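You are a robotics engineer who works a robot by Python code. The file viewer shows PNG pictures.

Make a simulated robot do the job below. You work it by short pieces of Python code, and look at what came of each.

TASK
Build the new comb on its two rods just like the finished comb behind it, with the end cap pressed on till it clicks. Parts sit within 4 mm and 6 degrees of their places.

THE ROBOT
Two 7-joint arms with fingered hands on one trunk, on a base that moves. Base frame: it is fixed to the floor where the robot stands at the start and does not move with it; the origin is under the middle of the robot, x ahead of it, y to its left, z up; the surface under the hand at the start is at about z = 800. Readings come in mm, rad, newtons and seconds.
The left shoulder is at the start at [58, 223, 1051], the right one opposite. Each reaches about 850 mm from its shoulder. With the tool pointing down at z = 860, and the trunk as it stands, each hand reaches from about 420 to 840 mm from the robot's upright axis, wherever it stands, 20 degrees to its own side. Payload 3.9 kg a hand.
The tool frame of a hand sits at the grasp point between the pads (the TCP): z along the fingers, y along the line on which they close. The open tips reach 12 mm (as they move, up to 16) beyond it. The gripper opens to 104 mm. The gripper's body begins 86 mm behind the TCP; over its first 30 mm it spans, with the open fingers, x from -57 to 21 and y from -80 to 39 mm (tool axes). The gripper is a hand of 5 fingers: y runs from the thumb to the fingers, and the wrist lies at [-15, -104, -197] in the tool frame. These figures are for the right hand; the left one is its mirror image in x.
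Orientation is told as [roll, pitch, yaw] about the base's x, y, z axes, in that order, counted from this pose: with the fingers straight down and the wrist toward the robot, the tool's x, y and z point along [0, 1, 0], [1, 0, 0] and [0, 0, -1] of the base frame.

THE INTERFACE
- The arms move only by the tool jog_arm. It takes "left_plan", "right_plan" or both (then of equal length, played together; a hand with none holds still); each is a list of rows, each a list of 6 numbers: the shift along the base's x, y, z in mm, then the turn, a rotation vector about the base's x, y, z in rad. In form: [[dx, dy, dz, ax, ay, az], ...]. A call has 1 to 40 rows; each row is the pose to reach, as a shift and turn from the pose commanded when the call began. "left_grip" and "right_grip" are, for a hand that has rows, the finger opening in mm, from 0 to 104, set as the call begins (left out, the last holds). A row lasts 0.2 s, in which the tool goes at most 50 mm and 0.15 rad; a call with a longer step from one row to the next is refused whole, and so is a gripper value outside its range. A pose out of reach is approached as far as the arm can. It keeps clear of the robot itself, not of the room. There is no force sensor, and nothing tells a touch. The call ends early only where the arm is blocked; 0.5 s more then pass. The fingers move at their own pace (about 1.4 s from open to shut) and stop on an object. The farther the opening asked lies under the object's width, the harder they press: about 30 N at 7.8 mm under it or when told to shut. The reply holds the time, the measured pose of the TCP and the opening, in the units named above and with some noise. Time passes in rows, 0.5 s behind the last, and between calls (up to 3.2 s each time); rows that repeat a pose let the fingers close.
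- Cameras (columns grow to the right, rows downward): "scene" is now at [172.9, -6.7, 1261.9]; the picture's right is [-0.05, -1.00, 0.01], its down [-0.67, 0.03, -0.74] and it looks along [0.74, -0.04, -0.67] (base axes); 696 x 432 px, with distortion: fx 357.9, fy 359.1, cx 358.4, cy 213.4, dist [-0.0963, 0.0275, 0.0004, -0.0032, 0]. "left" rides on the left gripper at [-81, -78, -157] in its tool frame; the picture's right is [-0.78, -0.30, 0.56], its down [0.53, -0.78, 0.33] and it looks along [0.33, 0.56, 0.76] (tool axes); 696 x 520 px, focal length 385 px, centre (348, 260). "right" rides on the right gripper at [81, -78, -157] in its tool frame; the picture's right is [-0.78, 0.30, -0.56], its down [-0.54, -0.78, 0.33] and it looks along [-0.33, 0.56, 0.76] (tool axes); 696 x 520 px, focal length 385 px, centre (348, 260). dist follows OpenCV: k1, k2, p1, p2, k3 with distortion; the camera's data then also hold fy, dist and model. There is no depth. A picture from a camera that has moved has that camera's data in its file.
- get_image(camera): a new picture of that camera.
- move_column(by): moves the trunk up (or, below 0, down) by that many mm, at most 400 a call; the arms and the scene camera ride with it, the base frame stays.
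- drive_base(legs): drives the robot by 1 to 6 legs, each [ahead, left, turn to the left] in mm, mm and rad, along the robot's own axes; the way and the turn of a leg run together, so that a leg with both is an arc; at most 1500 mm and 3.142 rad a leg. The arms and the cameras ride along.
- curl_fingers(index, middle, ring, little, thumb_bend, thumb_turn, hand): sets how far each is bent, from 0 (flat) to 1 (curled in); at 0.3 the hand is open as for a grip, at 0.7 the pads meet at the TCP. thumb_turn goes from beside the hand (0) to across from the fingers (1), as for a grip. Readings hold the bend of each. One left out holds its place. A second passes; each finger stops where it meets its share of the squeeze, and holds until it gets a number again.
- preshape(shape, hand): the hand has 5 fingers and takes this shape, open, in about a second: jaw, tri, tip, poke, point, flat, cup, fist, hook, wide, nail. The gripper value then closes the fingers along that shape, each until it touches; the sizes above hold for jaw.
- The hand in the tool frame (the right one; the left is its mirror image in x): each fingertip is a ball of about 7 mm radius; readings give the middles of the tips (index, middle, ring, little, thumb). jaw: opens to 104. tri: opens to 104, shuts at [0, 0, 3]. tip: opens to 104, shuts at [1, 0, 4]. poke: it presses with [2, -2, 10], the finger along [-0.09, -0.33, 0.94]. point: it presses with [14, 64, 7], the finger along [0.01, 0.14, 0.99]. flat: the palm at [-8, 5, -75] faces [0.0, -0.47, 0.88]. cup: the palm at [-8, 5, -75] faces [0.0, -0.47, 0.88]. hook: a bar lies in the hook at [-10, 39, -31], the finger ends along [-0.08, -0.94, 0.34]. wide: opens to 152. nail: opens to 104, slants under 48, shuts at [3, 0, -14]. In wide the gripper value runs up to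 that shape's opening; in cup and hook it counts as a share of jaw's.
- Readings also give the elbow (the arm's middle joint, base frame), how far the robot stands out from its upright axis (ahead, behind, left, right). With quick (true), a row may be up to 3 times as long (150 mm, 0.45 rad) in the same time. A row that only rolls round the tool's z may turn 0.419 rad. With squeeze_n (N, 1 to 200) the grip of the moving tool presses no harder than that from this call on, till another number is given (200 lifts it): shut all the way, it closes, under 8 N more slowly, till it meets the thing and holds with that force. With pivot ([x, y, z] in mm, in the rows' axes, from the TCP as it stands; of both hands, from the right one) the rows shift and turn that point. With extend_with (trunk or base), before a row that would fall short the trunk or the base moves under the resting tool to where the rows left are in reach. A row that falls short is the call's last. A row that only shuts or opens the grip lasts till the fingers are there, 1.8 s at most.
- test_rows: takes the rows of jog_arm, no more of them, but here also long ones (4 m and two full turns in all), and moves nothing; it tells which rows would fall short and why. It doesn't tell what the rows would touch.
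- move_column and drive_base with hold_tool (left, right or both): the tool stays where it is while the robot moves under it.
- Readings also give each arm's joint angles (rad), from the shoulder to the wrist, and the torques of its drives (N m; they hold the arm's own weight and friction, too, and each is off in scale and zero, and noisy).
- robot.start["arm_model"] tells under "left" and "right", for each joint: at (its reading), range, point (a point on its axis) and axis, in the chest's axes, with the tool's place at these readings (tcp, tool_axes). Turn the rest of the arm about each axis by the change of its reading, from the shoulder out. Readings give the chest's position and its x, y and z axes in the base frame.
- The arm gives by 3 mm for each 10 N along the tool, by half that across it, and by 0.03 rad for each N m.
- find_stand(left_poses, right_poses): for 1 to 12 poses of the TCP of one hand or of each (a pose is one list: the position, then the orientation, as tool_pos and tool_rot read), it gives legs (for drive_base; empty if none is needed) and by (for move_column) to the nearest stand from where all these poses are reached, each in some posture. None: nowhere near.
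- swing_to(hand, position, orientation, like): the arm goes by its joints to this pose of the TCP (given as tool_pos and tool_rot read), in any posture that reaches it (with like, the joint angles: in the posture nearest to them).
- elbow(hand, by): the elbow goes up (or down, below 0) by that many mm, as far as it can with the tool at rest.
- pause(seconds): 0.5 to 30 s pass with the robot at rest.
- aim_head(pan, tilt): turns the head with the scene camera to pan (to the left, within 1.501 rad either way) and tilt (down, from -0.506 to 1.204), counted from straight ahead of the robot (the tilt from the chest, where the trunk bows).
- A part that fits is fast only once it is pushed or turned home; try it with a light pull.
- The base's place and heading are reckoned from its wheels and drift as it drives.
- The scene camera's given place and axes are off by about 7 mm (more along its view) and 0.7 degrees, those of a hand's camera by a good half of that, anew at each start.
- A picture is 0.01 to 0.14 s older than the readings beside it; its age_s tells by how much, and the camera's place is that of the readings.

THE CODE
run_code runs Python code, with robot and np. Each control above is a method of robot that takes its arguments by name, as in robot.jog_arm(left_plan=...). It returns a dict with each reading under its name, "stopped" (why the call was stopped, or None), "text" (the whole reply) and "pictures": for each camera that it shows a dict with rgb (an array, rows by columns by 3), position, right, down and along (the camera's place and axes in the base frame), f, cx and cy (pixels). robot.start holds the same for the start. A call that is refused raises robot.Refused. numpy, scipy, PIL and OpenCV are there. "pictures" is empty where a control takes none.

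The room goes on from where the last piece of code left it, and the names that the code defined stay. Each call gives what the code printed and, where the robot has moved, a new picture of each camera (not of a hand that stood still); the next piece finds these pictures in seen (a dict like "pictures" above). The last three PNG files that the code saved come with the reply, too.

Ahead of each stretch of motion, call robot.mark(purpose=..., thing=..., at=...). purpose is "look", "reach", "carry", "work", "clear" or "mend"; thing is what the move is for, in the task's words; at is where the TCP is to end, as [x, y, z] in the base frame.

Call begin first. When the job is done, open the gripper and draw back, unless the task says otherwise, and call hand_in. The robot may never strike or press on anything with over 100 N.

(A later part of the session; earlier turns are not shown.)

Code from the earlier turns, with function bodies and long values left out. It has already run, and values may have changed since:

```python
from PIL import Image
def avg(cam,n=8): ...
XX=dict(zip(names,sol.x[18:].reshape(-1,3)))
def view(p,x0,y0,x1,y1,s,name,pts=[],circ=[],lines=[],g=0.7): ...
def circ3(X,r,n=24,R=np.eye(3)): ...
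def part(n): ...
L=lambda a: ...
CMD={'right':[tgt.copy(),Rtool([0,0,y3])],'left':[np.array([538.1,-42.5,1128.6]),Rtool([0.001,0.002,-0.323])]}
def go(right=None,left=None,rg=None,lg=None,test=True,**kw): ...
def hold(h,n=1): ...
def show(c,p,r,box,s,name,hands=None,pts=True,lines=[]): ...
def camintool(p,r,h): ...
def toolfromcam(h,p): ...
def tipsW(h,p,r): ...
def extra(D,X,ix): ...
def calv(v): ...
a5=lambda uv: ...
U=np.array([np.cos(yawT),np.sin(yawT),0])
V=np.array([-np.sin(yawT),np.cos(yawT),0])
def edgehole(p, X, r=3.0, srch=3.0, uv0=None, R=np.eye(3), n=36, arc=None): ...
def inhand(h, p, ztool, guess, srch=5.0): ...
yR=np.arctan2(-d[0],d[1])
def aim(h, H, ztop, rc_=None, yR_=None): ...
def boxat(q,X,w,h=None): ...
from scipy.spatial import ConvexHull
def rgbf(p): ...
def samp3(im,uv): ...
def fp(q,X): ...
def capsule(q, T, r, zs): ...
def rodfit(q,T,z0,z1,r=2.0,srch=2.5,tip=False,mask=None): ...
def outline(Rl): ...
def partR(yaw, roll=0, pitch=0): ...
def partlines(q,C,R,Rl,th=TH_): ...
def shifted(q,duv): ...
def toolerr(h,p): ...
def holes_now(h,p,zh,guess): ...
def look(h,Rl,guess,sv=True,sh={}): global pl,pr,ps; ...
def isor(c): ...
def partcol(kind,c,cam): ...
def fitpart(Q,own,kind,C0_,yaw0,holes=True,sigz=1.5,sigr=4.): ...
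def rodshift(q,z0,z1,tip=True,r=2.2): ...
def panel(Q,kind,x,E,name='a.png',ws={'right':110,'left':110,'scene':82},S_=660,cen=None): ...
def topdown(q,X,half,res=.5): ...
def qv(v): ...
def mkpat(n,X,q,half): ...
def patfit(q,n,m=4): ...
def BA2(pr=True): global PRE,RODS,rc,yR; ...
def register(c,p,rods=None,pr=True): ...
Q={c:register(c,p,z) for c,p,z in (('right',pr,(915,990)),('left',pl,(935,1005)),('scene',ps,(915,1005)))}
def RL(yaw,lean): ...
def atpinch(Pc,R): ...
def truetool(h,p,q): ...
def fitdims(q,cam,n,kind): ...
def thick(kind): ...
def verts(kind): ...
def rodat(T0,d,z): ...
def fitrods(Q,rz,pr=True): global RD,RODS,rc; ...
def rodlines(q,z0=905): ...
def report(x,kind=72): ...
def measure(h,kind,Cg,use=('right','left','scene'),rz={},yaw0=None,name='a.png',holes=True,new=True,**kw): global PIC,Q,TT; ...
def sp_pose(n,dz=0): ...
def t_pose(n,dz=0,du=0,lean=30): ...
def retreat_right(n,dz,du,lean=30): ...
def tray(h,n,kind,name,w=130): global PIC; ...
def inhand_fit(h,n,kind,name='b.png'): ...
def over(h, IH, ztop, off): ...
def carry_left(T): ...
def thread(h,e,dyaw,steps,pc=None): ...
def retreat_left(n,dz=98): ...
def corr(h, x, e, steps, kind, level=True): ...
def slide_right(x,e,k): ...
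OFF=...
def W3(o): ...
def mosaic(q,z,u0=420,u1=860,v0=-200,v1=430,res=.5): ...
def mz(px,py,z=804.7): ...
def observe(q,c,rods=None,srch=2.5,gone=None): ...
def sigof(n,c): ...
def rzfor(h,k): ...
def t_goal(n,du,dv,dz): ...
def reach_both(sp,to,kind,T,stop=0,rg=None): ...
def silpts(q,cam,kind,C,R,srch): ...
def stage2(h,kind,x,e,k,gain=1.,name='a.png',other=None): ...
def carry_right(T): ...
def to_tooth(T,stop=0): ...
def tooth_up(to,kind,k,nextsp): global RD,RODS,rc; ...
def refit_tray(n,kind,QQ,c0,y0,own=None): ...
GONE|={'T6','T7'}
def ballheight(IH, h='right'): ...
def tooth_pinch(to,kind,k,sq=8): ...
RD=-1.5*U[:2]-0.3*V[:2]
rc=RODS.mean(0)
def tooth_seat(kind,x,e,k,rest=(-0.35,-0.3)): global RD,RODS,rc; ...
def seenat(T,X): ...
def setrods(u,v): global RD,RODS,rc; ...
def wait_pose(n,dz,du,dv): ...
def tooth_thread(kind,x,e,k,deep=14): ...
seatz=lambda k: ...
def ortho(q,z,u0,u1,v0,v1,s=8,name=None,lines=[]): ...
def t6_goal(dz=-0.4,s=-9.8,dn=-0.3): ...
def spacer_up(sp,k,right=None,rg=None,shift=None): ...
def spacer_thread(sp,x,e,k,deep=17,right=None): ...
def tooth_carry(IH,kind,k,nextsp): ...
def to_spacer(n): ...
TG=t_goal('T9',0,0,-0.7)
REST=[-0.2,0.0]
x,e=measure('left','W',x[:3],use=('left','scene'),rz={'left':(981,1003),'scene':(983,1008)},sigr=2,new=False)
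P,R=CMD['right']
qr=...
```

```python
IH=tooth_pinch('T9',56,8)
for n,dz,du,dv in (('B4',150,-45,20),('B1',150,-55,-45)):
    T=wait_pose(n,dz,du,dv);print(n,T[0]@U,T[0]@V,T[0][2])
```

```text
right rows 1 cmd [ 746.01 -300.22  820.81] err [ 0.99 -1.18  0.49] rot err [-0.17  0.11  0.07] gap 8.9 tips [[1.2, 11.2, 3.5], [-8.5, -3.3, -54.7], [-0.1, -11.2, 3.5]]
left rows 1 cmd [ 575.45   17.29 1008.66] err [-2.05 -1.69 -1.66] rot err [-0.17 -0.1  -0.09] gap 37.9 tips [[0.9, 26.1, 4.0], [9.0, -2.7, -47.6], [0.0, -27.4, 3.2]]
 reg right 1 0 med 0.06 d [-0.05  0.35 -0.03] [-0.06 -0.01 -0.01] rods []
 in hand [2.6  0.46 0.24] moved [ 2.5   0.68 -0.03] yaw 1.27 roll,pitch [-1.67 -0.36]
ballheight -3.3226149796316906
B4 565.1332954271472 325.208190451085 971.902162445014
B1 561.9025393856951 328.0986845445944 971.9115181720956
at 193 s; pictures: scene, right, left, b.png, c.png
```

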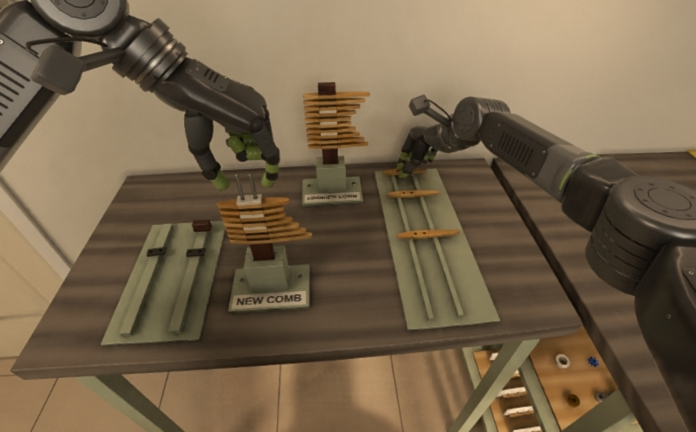

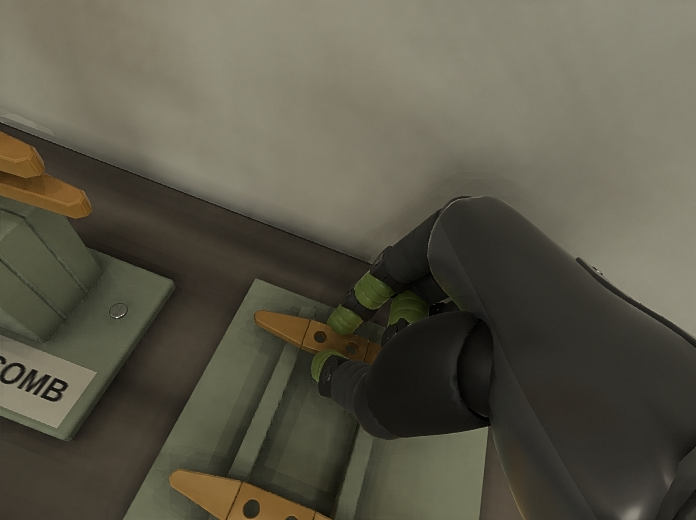

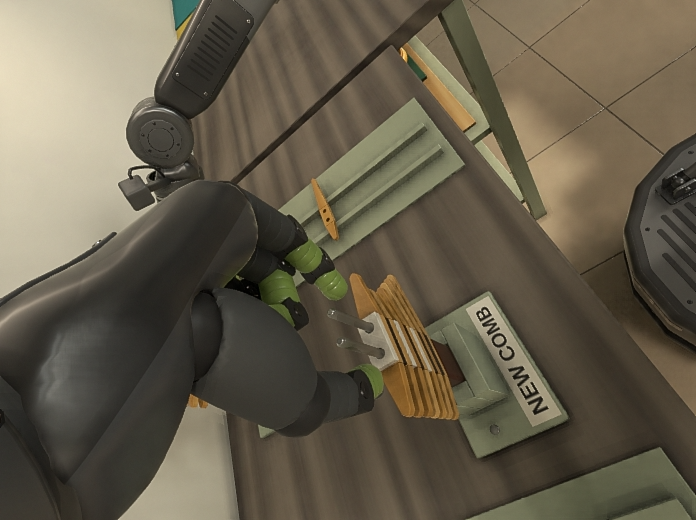

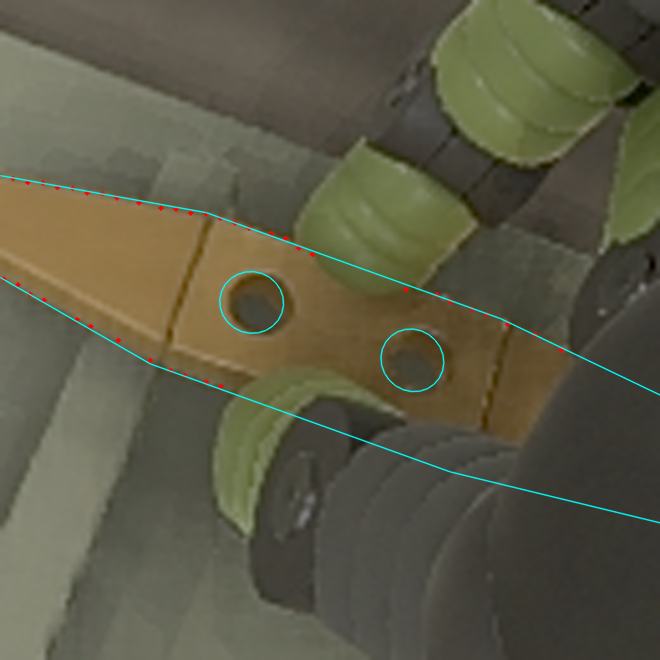

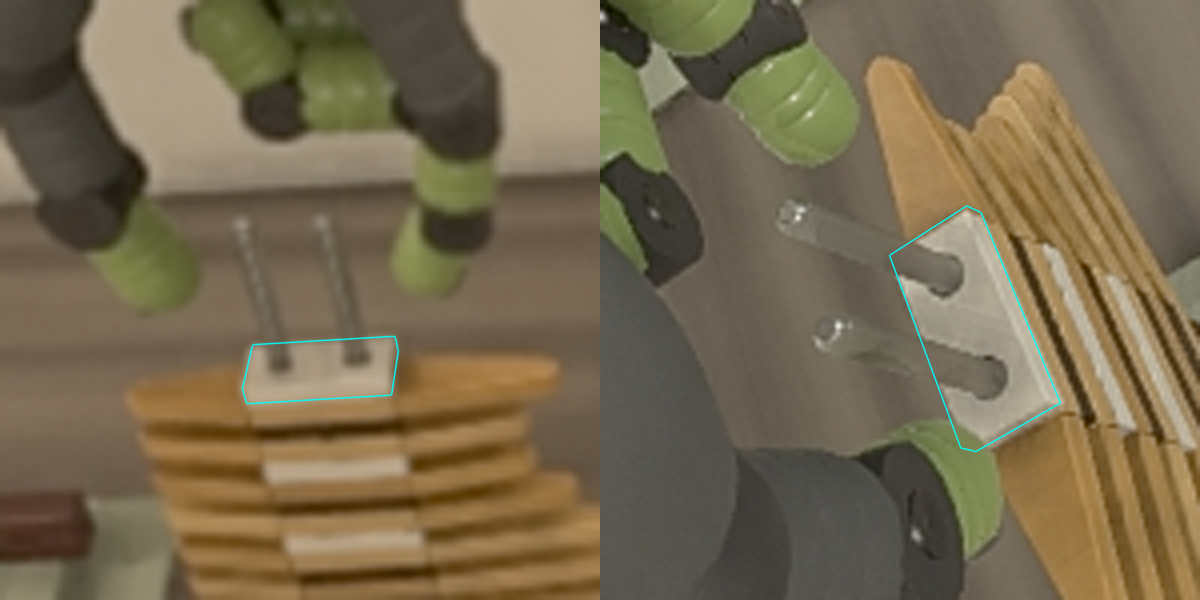

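```python
def restrods(z0):
    global REST
    QQ={c:register(c,avg(c,2),pr=False) for c in ('left','scene')}
    fitrods(QQ,{'left':(z0,1013),'scene':(z0+1,1012)});REST=[RD@U[:2],RD@V[:2]]
restrods(986)
IH=(IH[0]-[0.55,0,0.25],IH[1])
def tooth_carry(IH,kind,k,nextsp,rz=None):
    assert ballheight(IH)<-2.1
    setrods(*REST)
    T=over('right',IH,1027.,np.array([1.0,-0.3,-0.1]))
    robot.mark(purpose="carry",thing=f"tooth {k}",at=L(np.r_[T[0][:2],seatz(k)]))
    r=go(right=carry_right(T),left=retreat_left(nextsp))
    if r['right_finger_gap']<3: raise RuntimeError('empty hand')
    return measure('right',kind,np.r_[rc[:2],1027],rz={},sigr=2.5)
x,e=tooth_carry(IH,56,8,wait_pose('B4',150,-45,20))
print(e)
```

```text
rods moved u 0.14 v 0.09 {'left': [-0.2, 0.1, -0.7, 0.2], 'scene': [0.4, -0.5, 0.3, -0.8]}
right rows 15 cmd [ 573.35   14.33 1026.23] err [0.45 0.77 1.27] rot err [-0.11  0.08 -0.03] gap 8.9 tips [[1.2, 11.2, 3.5], [-8.5, -2.0, -58.3], [-0.1, -11.2, 3.5]]
left rows 15 cmd [633.69 153.52 971.9 ] err [-1.19 -2.72 -1.5 ] rot err [-0.39 -0.14 -0.04] gap 37.9 tips [[0.9, 26.1, 4.0], [9.0, -2.7, -47.6], [0.0, -27.4, 3.2]]
 reg right 6 0 med 0.17 d [ 0.02 -0.4   0.41] [0.19 0.03 0.07] rods []
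 reg left 11 0 med 0.18 d [-0.46 -1.5   0.59] [-0.06  0.05 -0.02] rods []
 reg scene 17 0 med 0.20 d [ 0.01 -0.04 -0.02] [ 0.   -0.01 -0.04] rods []
 part: underside off u -0.90 v -0.57 z 1022.6, top z 1028.6, yaw 0.48 roll 1.3 pitch -0.9 grow [-0.13 -0.   -0.03]
 tool true-cmd uvz [-0.16 -0.97  1.16] part in tool [ 2.22  0.86 -0.34] {'right': 105, 'left': 66, 'scene': 70}
[-1.03 -0.3   0.  ]
at 197 s; pictures: scene, right, left, a.png
```

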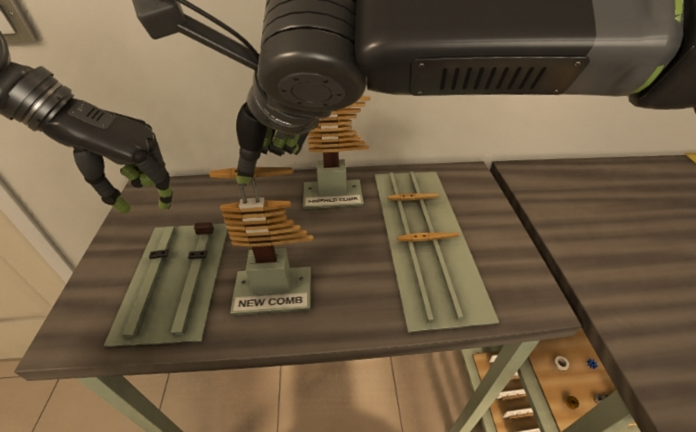

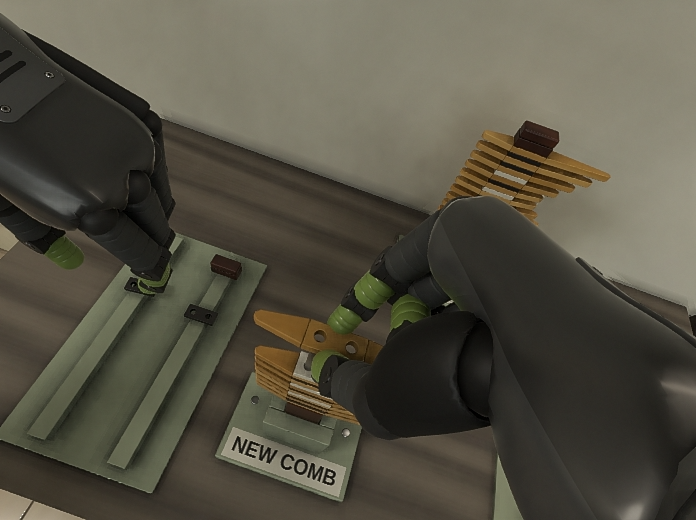

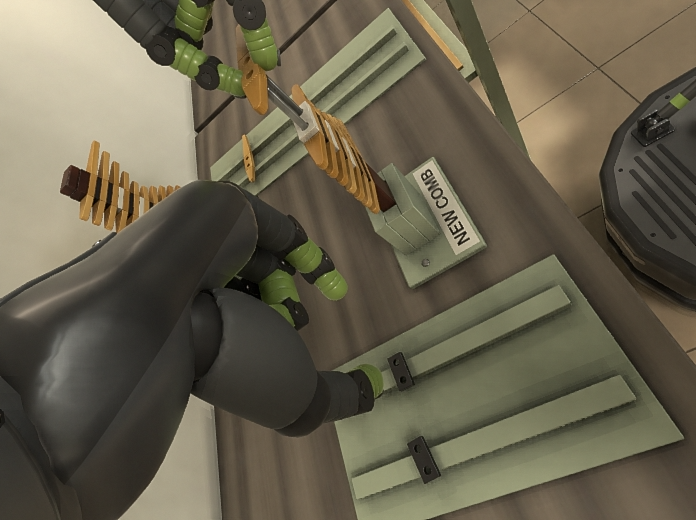

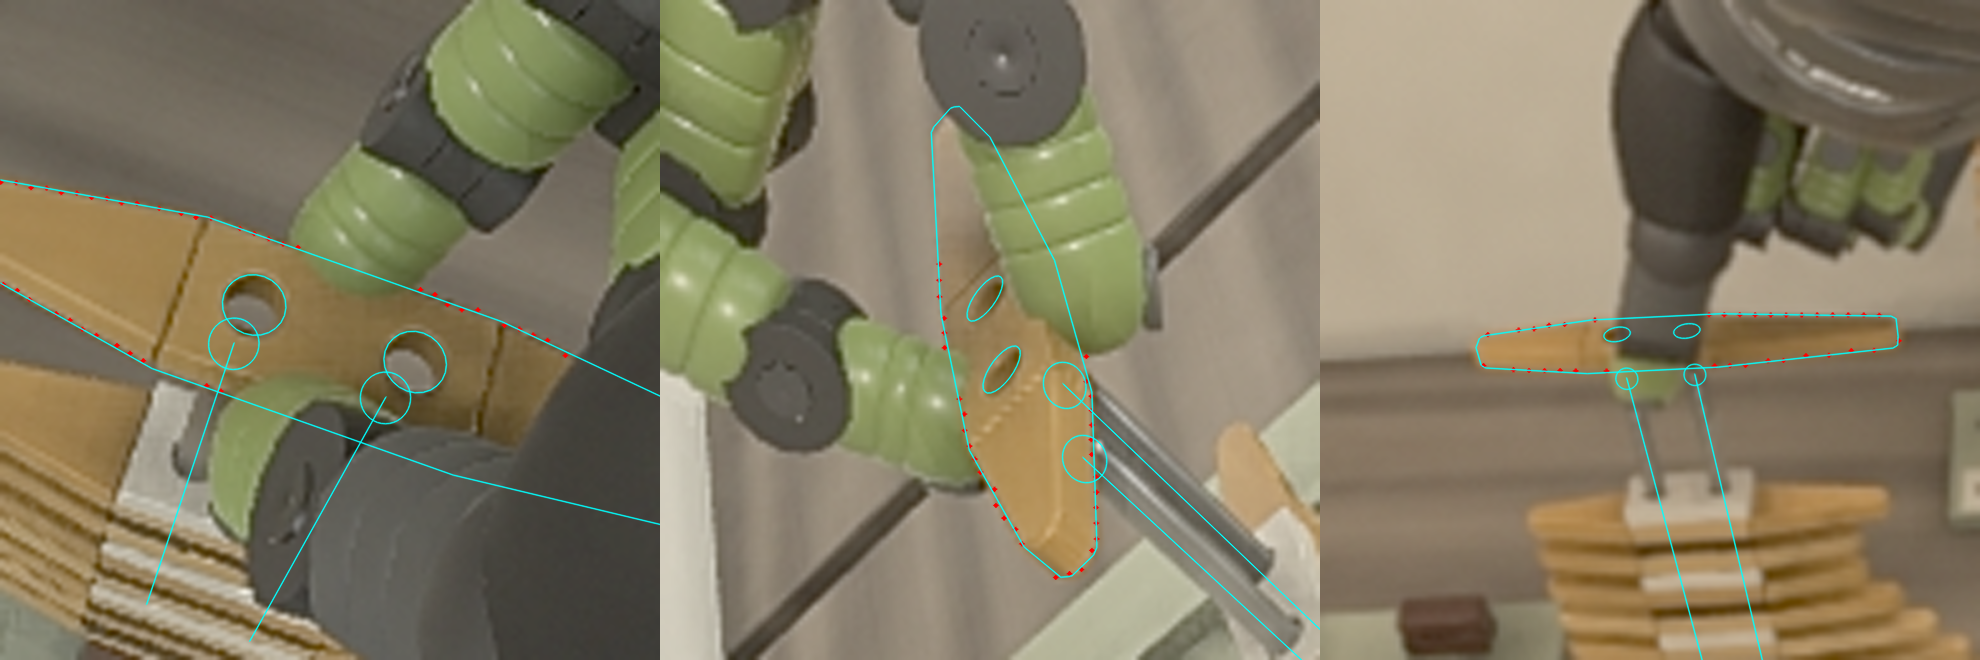

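```python
def tooth_thread(kind,x,e,k,deep=14):
    st=[s for s in (1,3,4.5,6.5,9,12) if s<deep-1]+[deep]
    go(right=corr('right',x,e*0.7,st,kind),test=False)
    zt=x[2]-deep
    x2,e2=measure('right',kind,np.r_[rc[:2],zt],rz={},holes=False,name='b.png',sigr=2)
    ok=abs(x2[2]-zt)<2.2 and np.linalg.norm(e2)<1.7 and np.abs(np.degrees(x2[4:6])).max()<6
    print('threaded',ok);return ok,x2,e2
ok,x,e=tooth_thread(56,x,e*0.4,8,deep=16.5)
if ok: x,e=tooth_seat(56,x,e,8,rest=REST)
```

```text
right rows 7 cmd [ 573.61   14.48 1009.74] err [-0.61 -1.38  0.46] rot err [-0.03  0.19 -0.12] gap 8.9 tips [[1.2, 11.2, 3.5], [-8.5, -2.0, -58.3], [-0.1, -11.2, 3.5]]
 reg right 6 0 med 0.18 d [0.17 0.24 1.42] [ 0.02  0.09 -0.06] rods []
 reg left 11 0 med 0.19 d [-0.43 -1.56  0.46] [-0.07  0.05 -0.03] rods []
 reg scene 17 0 med 0.25 d [ 0.03 -0.05 -0.06] [ 0.   -0.01 -0.04] rods []
 part: underside off u 1.13 v 1.04 z 1005.1, top z 1011.1, yaw 0.81 roll 0.1 pitch -0.8 grow [-0.15 -0.19 -0.12]
 tool true-cmd uvz [1.14 0.18 0.91] part in tool [2.14 1.22 0.44] {'right': 97, 'left': 56, 'scene': 66}
threaded True
right rows 4 cmd [572.93  13.59 985.42] err [-0.33  0.11 -1.42] rot err [-0.03  0.19 -0.12] gap 7.9 tips [[2.3, 9.7, 3.3], [-7.8, -2.4, -58.9], [0.1, -7.9, 1.8]]
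right rows 1 cmd [572.93  13.59 985.42] err [-0.33  0.41 -1.62] rot err [-0.03  0.19 -0.12] gap 15.7 tips [[0.3, 16.4, 4.8], [-7.6, -3.7, -48.5], [0.1, -18.5, 2.6]]
 reg right 8 0 med 0.10 d [0.29 0.01 1.2 ] [ 0.05 -0.07 -0.04] rods []
 reg left 12 0 med 0.27 d [-0.29 -1.12  0.61] [ 0.01  0.04 -0.02] rods []
 reg scene 17 0 med 0.20 d [ 0.01 -0.04 -0.05] [ 0.01 -0.01 -0.04] rods []
 part: underside off u -0.43 v 0.32 z 980.4, top z 986.4, yaw 1.90 roll 0.8 pitch -0.4 grow [-0.2  -0.   -0.07]
 tool true-cmd uvz [ 1.62 -0.19 -0.98] part in tool [ 3.36 -0.36 -0.66] {'right': 102, 'left': 61, 'scene': 43}
at 202 s; pictures: scene, right, b.png, c.png
```

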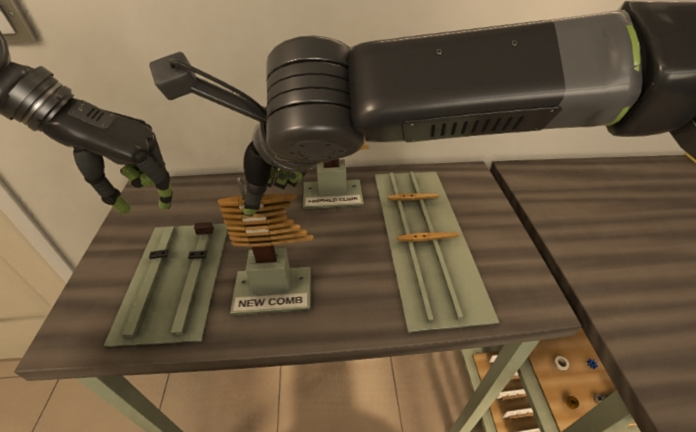

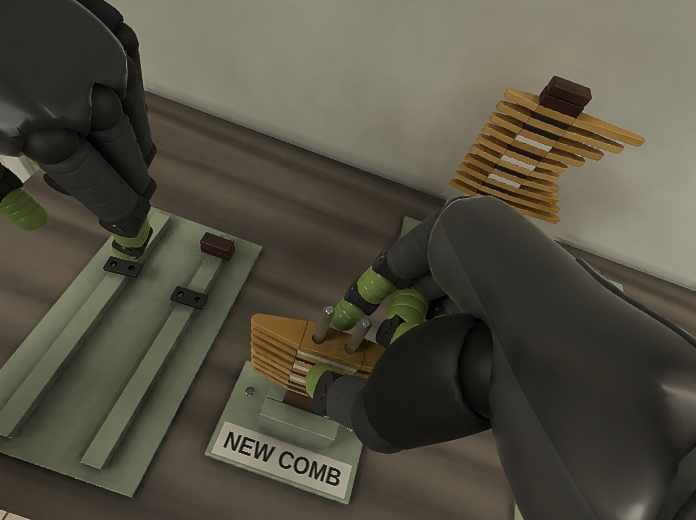

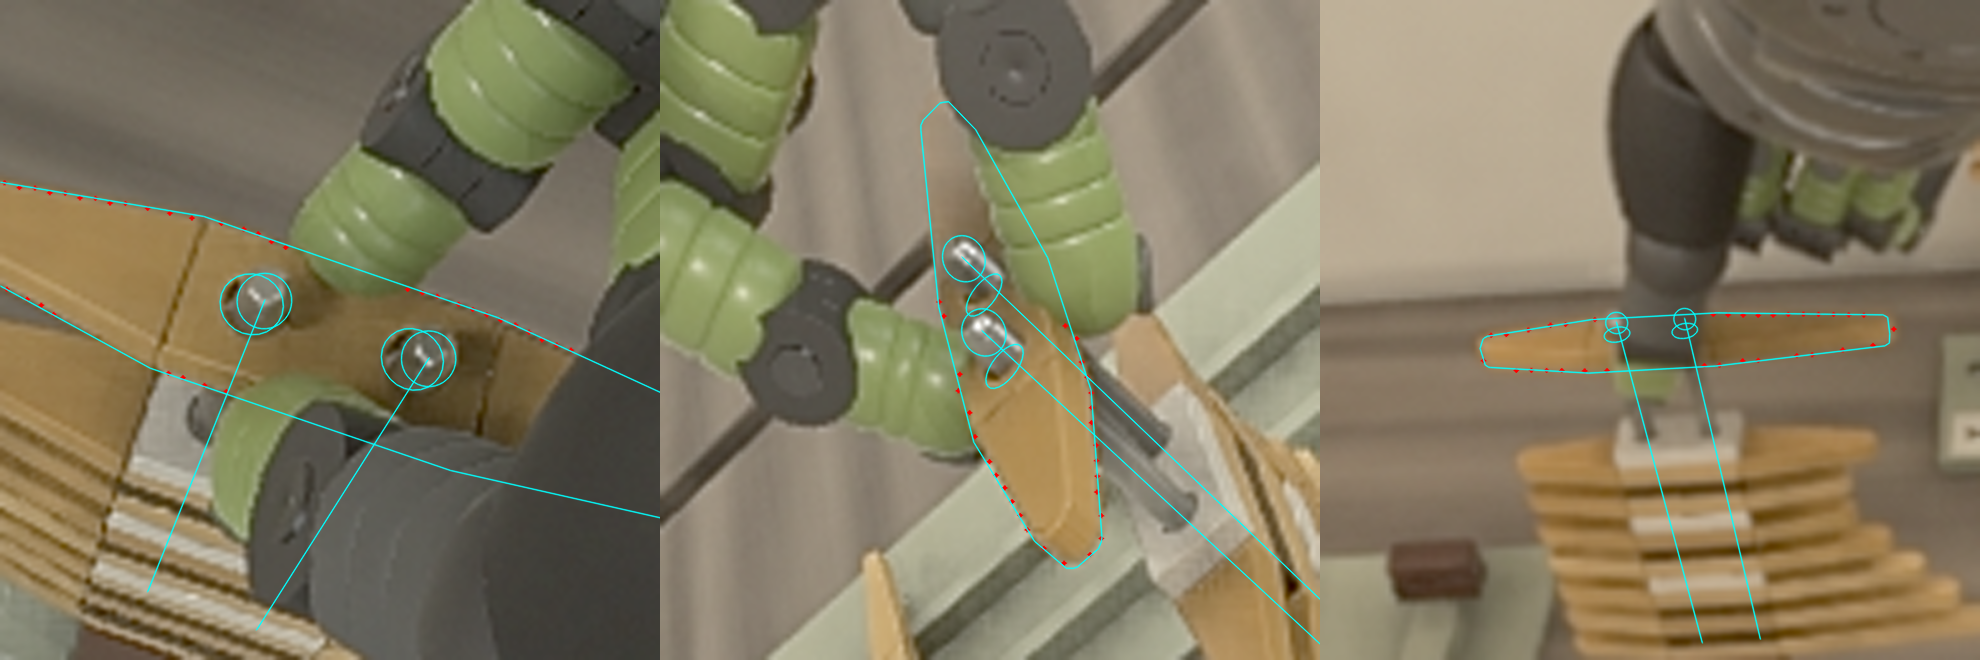

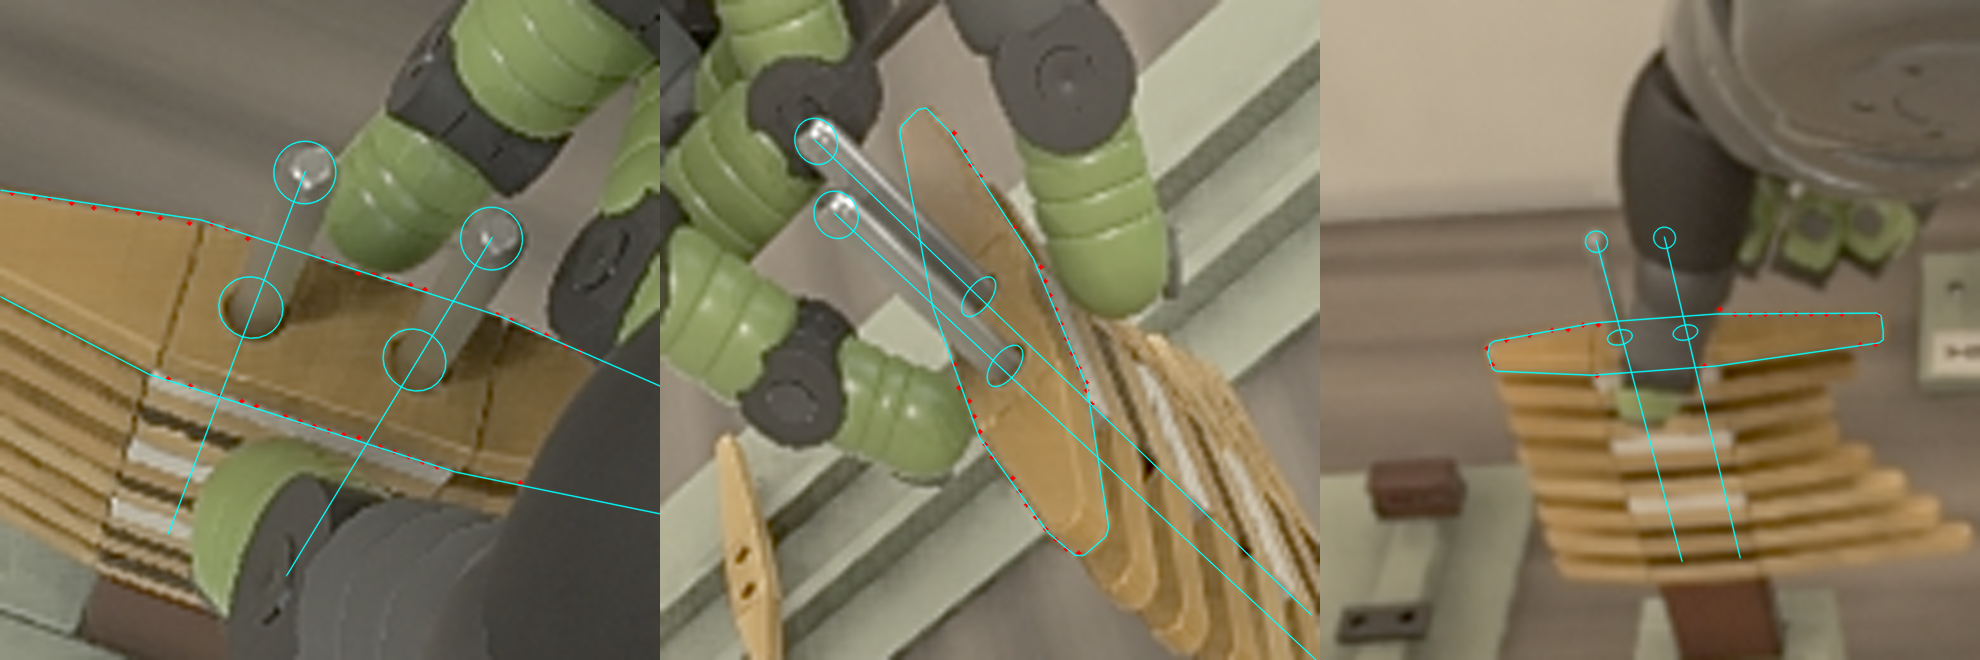

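```python
c,y=part('T7');xx,E=refit_tray('T7',64,{'right':qr,'scene':Q['scene'],'left':Q['left']},c,y)
c,y=part('T7');ims=[]
for qq,w,s in ((qr,160,4),(Q['scene'],80,8),(Q['left'],80,8)):
    uv=fp(qq,c+verts(64)@partR(y).T);hv=ConvexHull(uv).vertices
    ims.append(view(qq,*boxat(qq,c,w),s,None,lines=[uv[np.r_[hv,hv[0]]]]+[fp(qq,np.vstack([circ3(XX['T7'+s_],3)]*2)[:25]) for s_ in 'ab']))
Image.fromarray(np.hstack(ims)).save('a.png')
assert abs(c@U-727)<2 and abs(c@V+77)<2
OFF['rt']=np.array([-0.4,-0.1,0.1]);OFF['lt']=np.array([-0.1,-1.2,-0.3])
TG=t_goal('T7',0,0,-0.8)
etl,etr=reach_both('B4','T7',64,TG)
```

```text
T7 727.8 -76.4 821.9 yaw -1.0 [0.04 0.16]
right rows 15 cmd [ 677.37 -279.28  820.89] err [ 0.53 -0.22 -0.29] rot err [ 0.11 -0.16 -0.07] gap 15.3 tips [[0.3, 16.4, 4.8], [-7.6, -3.7, -48.5], [0.1, -18.5, 2.6]]
left rows 15 cmd [671.7  122.82 822.2 ] err [-0.4  -1.62 -1.3 ] rot err [-0.52 -0.16 -0.16] gap 37.9 tips [[0.9, 26.1, 4.0], [9.0, -2.7, -47.6], [0.0, -27.4, 3.2]]
 reg left 11 0 med 0.27 d [0.9  0.09 0.08] [ 0.04 -0.02 -0.09] rods []
  left tool true-cmd uvz [-0.17 -1.65 -0.4 ] part mid in tool [-0.03 -0.91  3.09]
 reg right 3 0 med 0.36 d [-0.81  0.18 -0.48] [ 0.01 -0.09 -0.02] rods []
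  right tool true-cmd uvz [ 0.9  -0.2   0.15] part mid in tool [ 0.68 -1.71  2.66]
at 205 s; pictures: scene, right, left, a.png, c.png
```

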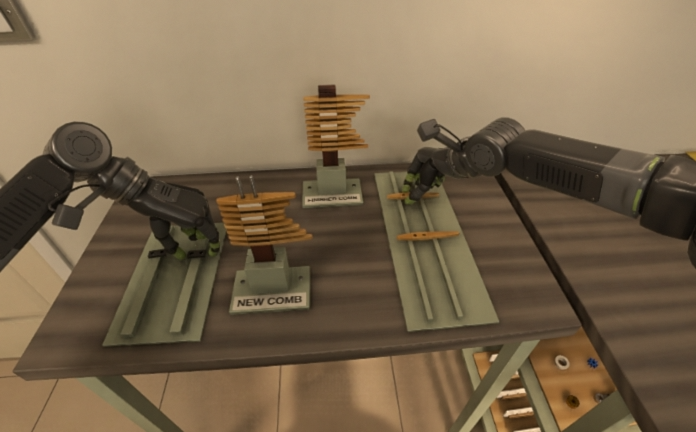

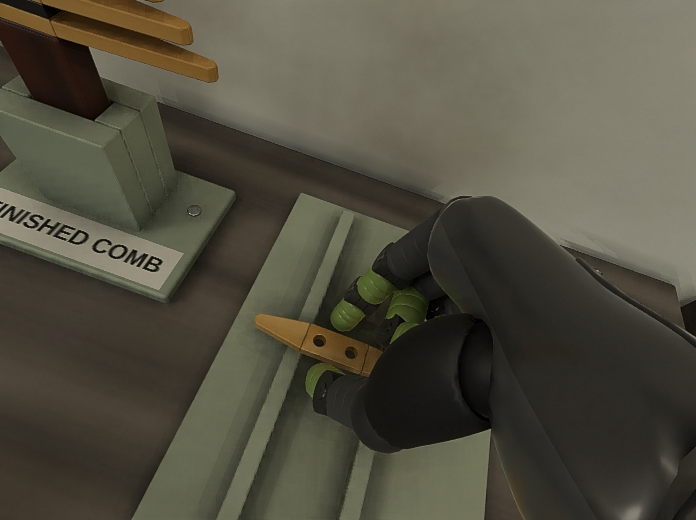

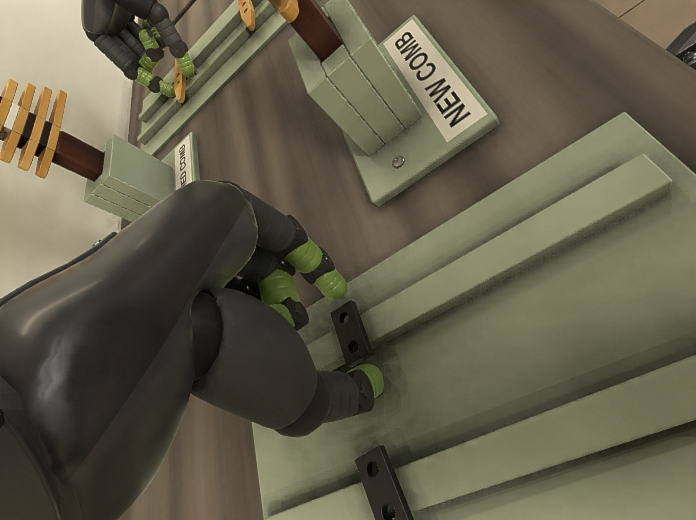

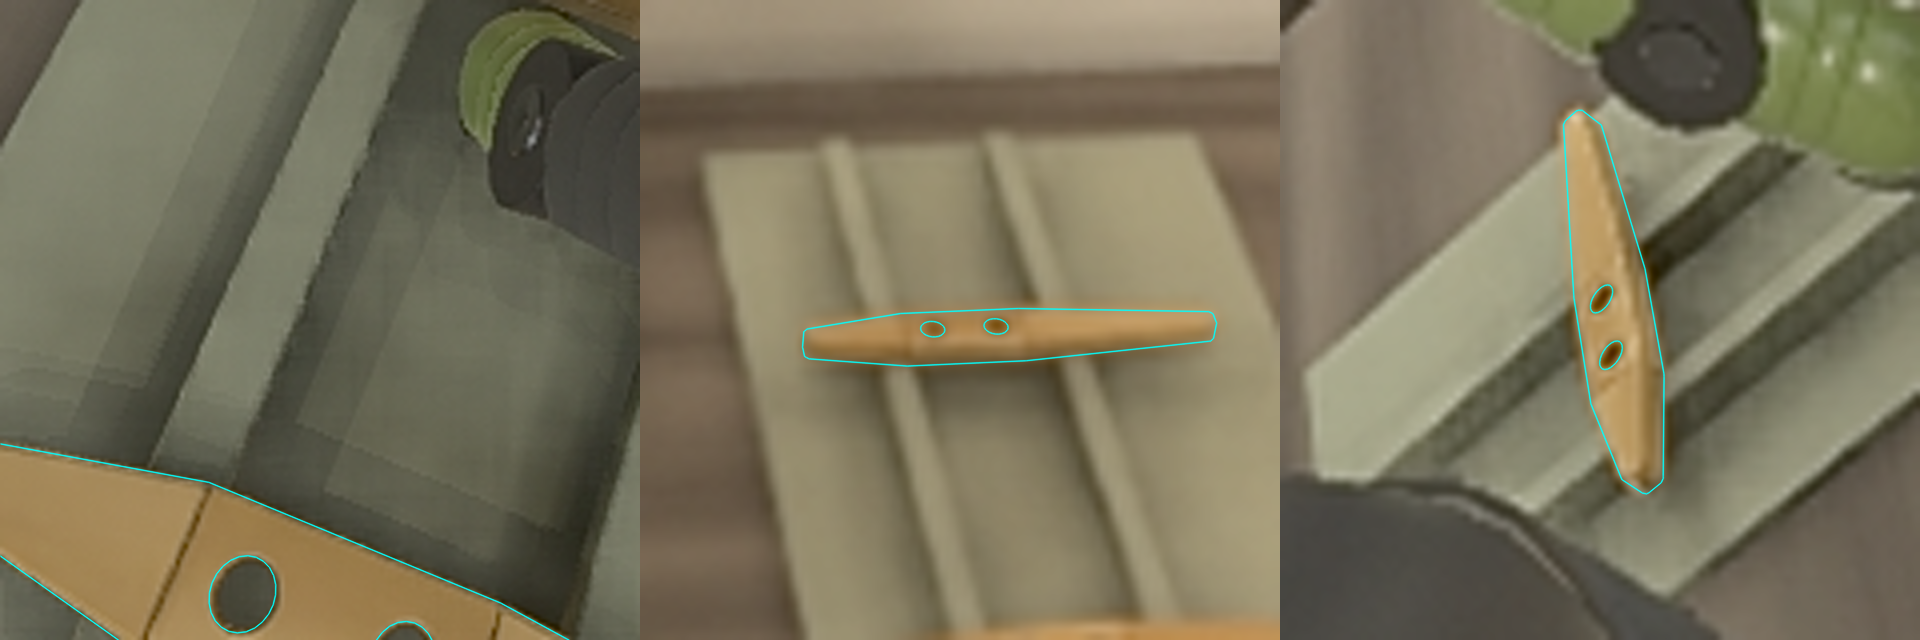

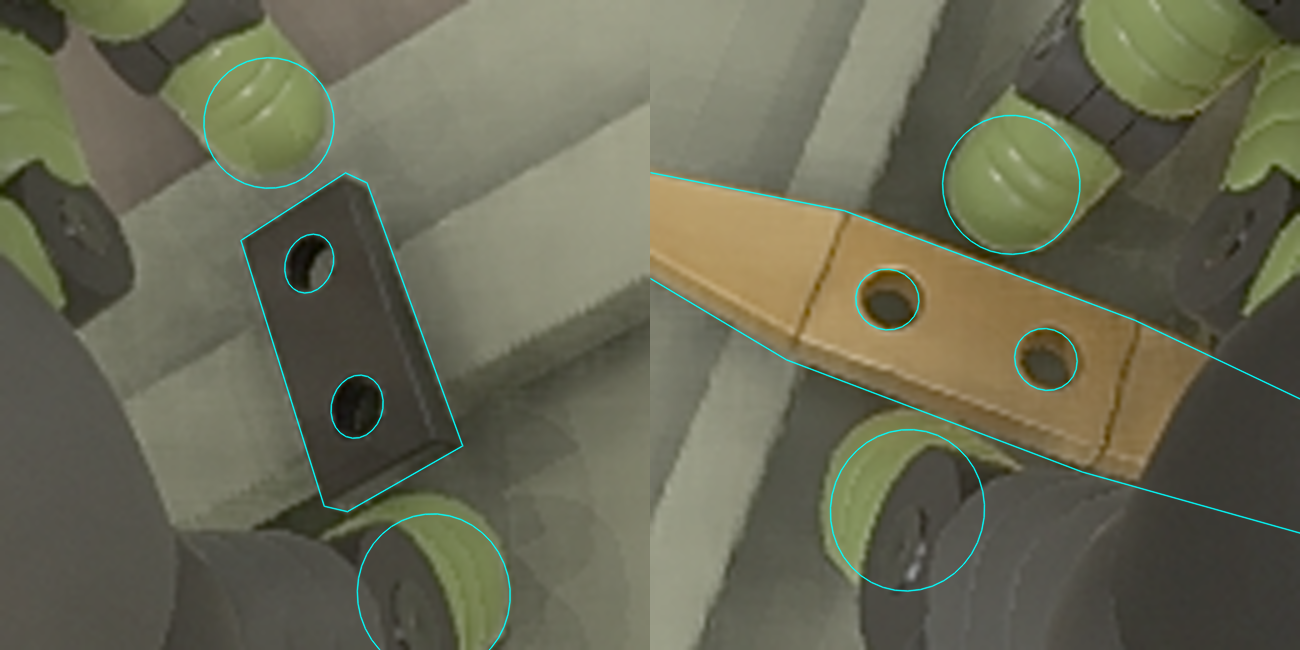

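```python
REST=[-0.15,0.0]
def rzfor(h,k):
    z0=seatz(k)+4
    return {'left':(z0,1004),'scene':(z0+3,1009)} if h=='left' and z0<995 else {}
x,e=spacer_up('B4',8)
```

```text
left rows 1 cmd [671.7  122.82 822.2 ] err [-0.4  -1.52 -1.4 ] rot err [-0.52 -0.16 -0.16] gap 26.9 tips [[0.3, 21.3, 4.6], [8.1, -3.2, -53.1], [0.2, -19.9, 3.5]]
 reg left 9 0 med 0.25 d [0.87 0.   0.11] [ 0.04 -0.02 -0.07] rods []
 in hand [0.5  1.57 0.55] moved [ 0.6  -2.53 -0.02] yaw 0.7 roll,pitch [-0.12 -0.75]
left rows 10 cmd [ 575.51   17.69 1026.84] err [-1.21 -2.49 -0.44] rot err [-0.13 -0.19 -0.02] gap 26.8 tips [[0.3, 21.3, 4.6], [8.1, -2.3, -59.4], [-0.7, -19.1, 2.9]]
 reg left 9 0 med 0.32 d [1.45 0.11 0.44] [-0.    0.07 -0.04] rods []
 reg scene 16 0 med 0.25 d [ 0.   -0.03 -0.14] [-0.01 -0.01 -0.02] rods []
 rods moved u -0.39 v 0.37 {'left': [-0.1, 0.1, 0.5, -0.3], 'scene': [0.0, -1.0, 1.1, 1.0]}
 part: underside off u 0.83 v -1.29 z 1021.2, top z 1026.2, yaw -1.35 roll 0.4 pitch -0.2 grow [-0.11  0.08]
 tool true-cmd uvz [ 0.17 -1.93 -1.13] part in tool [ 0.56  1.39 -0.53] {'left': 71, 'scene': 27}
at 210 s; pictures: scene, left, a.png
```

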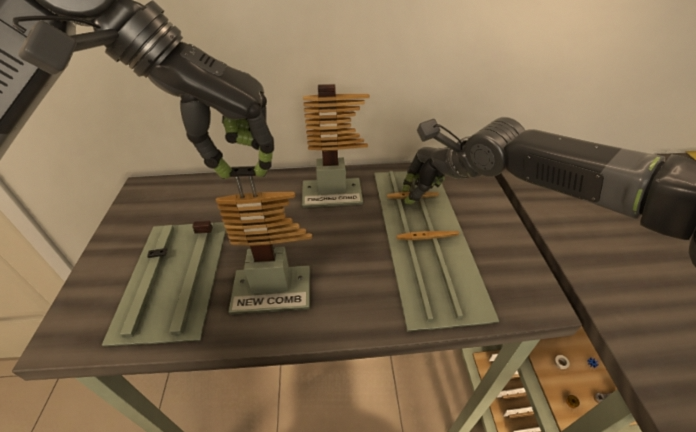

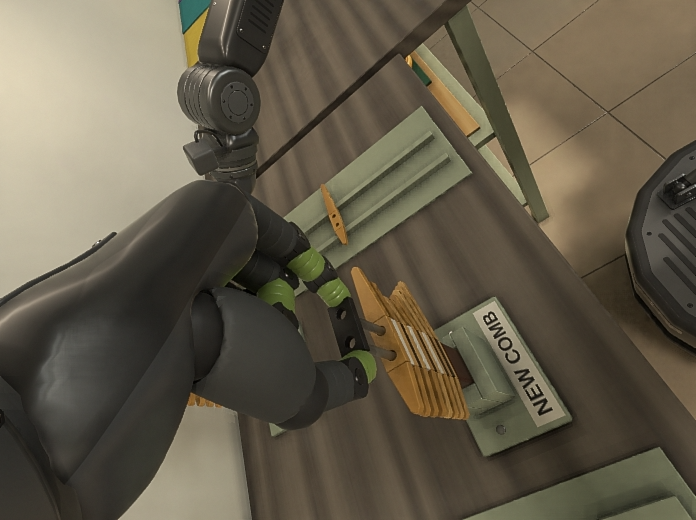

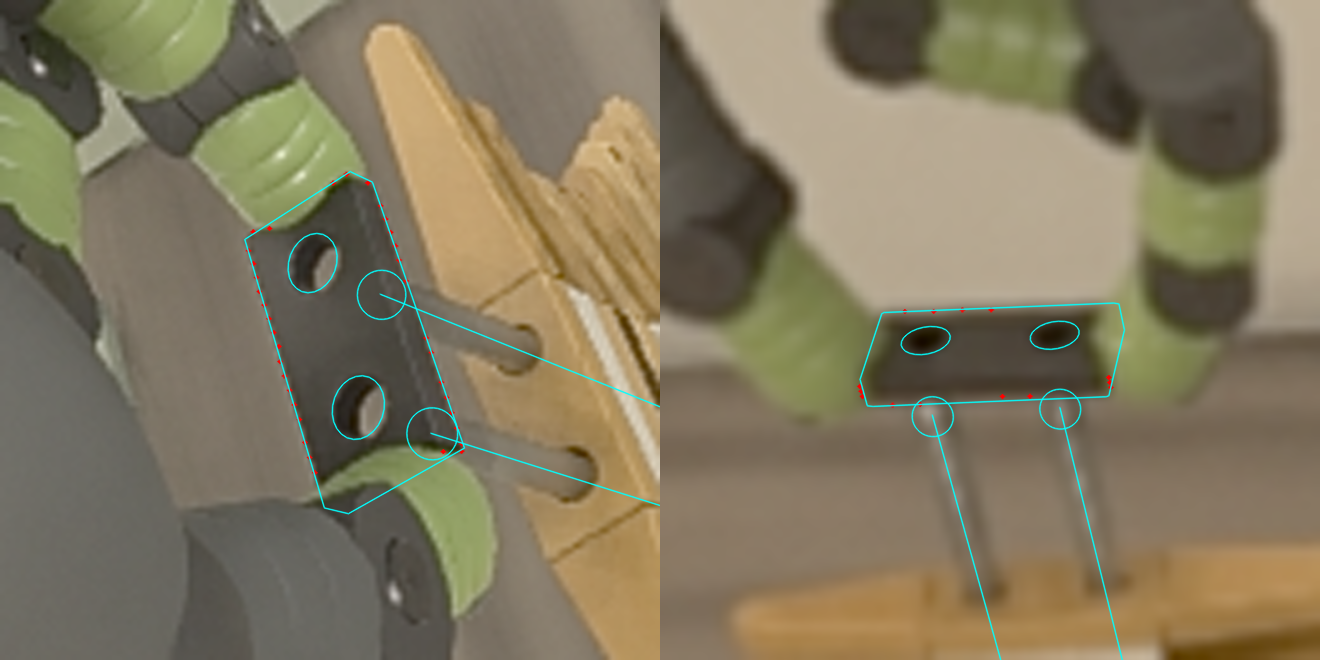

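```python
ok=spacer_thread('B4',x,e*0.8,8,deep=18)
if ok:
    IH=tooth_pinch('T7',64,9);restrods(997)
```

```text
left rows 7 cmd [ 575.19   18.52 1008.84] err [-0.39 -2.92 -1.34] rot err [-0.1  -0.08 -0.45] gap 24.7 tips [[-0.7, 17.5, 3.3], [8.1, -2.3, -59.4], [-1.2, -16.5, 1.1]]
 reg left 9 0 med 0.42 d [0.37 0.75 0.02] [-0.02  0.    0.08] rods []
 reg scene 16 0 med 0.22 d [-0.   -0.03 -0.14] [-0.01 -0.01 -0.02] rods []
 part: underside off u -0.89 v -0.48 z 1004.1, top z 1009.1, yaw 1.48 roll -0.2 pitch -1.2 grow [-0.14 -0.11]
 tool true-cmd uvz [-0.52 -1.65 -0.67] part in tool [ 0.02  1.69 -0.95] {'left': 45, 'scene': 27}
threaded True
right rows 1 cmd [ 677.37 -279.28  820.89] err [ 0.23 -0.32 -0.09] rot err [ 0.11 -0.16 -0.07] gap 6.8 tips [[1.5, 9.7, 4.8], [-8.5, -2.4, -54.4], [0.0, -13.9, 2.9]]
left rows 1 cmd [ 575.19   18.52 1008.84] err [-0.39 -2.92 -1.14] rot err [-0.1  -0.08 -0.45] gap 39.5 tips [[-0.4, 26.4, 3.9], [7.1, -4.2, -47.4], [0.0, -26.9, 2.4]]
Traceback (most recent call last):
  File "code110", line 3, in <module>
    IH=tooth_pinch('T7',64,9);restrods(997)
  File "code78", line 4, in tooth_pinch
    if not 7<r['right_finger_gap']<14: raise RuntimeError('grip?')
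                                       ^^^^^^^^^^^^^^^^^^^^^^^^^^^
RuntimeError: grip?
at 213 s; pictures: scene, right, left, b.png
```

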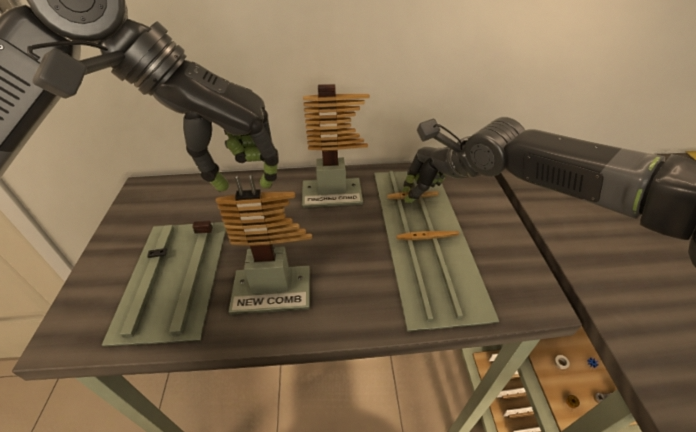

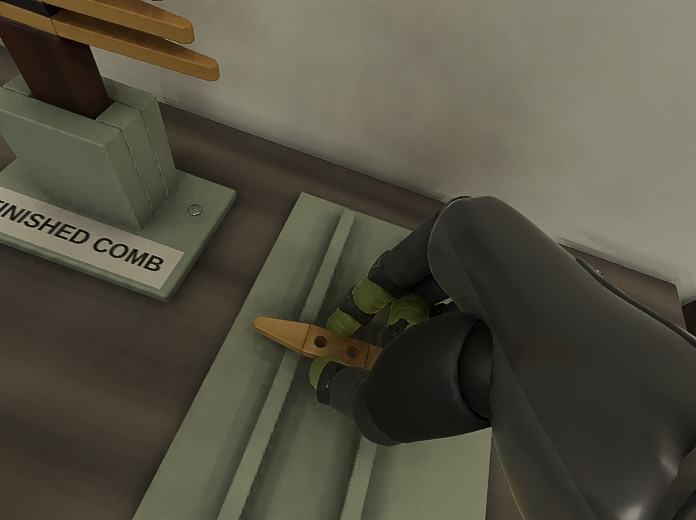

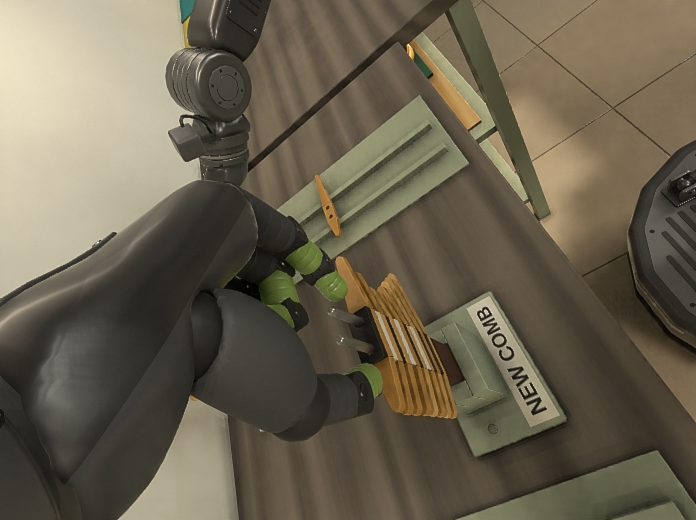

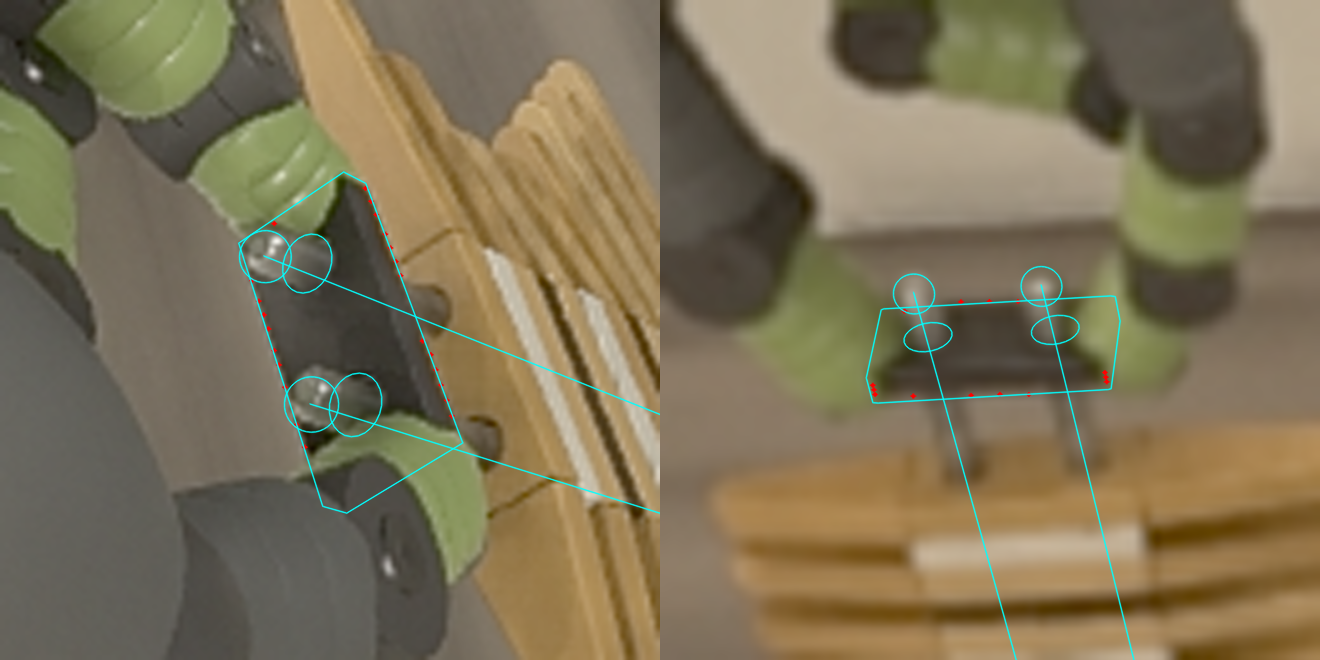

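```python
def after_pinch(to,kind,k):
    GONE.add(to)
    IH=inhand_fit('right',to,kind,'b.png');print('ballheight',ballheight(IH))
    p=avg('scene',2);q=register('scene',p,pr=False);p2=avg('left',1);q2=register('left',p2,pr=False);C=np.r_[rc[:2],seatz(k-1)+4.6]
    ims=[]
    for qq,w,s in ((q,100,6),(q2,150,4)):
        uv=fp(qq,C+verts('B')@partR(yR).T);hv=ConvexHull(uv).vertices;ims.append(view(qq,*boxat(qq,C+[0,0,10],w),s,None,lines=[uv[np.r_[hv,hv[0]]]]+rodlines(qq)))
    Image.fromarray(np.hstack(ims)).save('c.png')
    return IH
def tooth_pinch(to,kind,k,sq=8):
    robot.mark(purpose="clear",thing=f"spacer {k-1}: let it slide down; pinch tooth {k}",at=L(CMD['left'][0]+[0,0,35]))
    r=go(left=hold('left'),lg=38,right=hold('right'),rg=0,squeeze_n=sq,test=False)
    return after_pinch(to,kind,k)
setrods(-0.3,0.1);restrods(997);IH=after_pinch('T7',64,9)
```

```text
rods moved u -0.33 v -0.11 {'left': [-0.2, 0.1, -0.2, 0.5], 'scene': [0.4, -0.8, 0.4, -0.5]}
 reg right 3 0 med 0.35 d [-0.22  0.28  0.18] [ 0.01 -0.02 -0.08] rods []
 in hand [ 1.18 -1.43 -0.75] moved [-0.29 -0.63 -0.09] yaw 2.97 roll,pitch [ 0.28 -0.8 ]
ballheight -3.6241053604056725
at 213 s; pictures: b.png, c.png
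```

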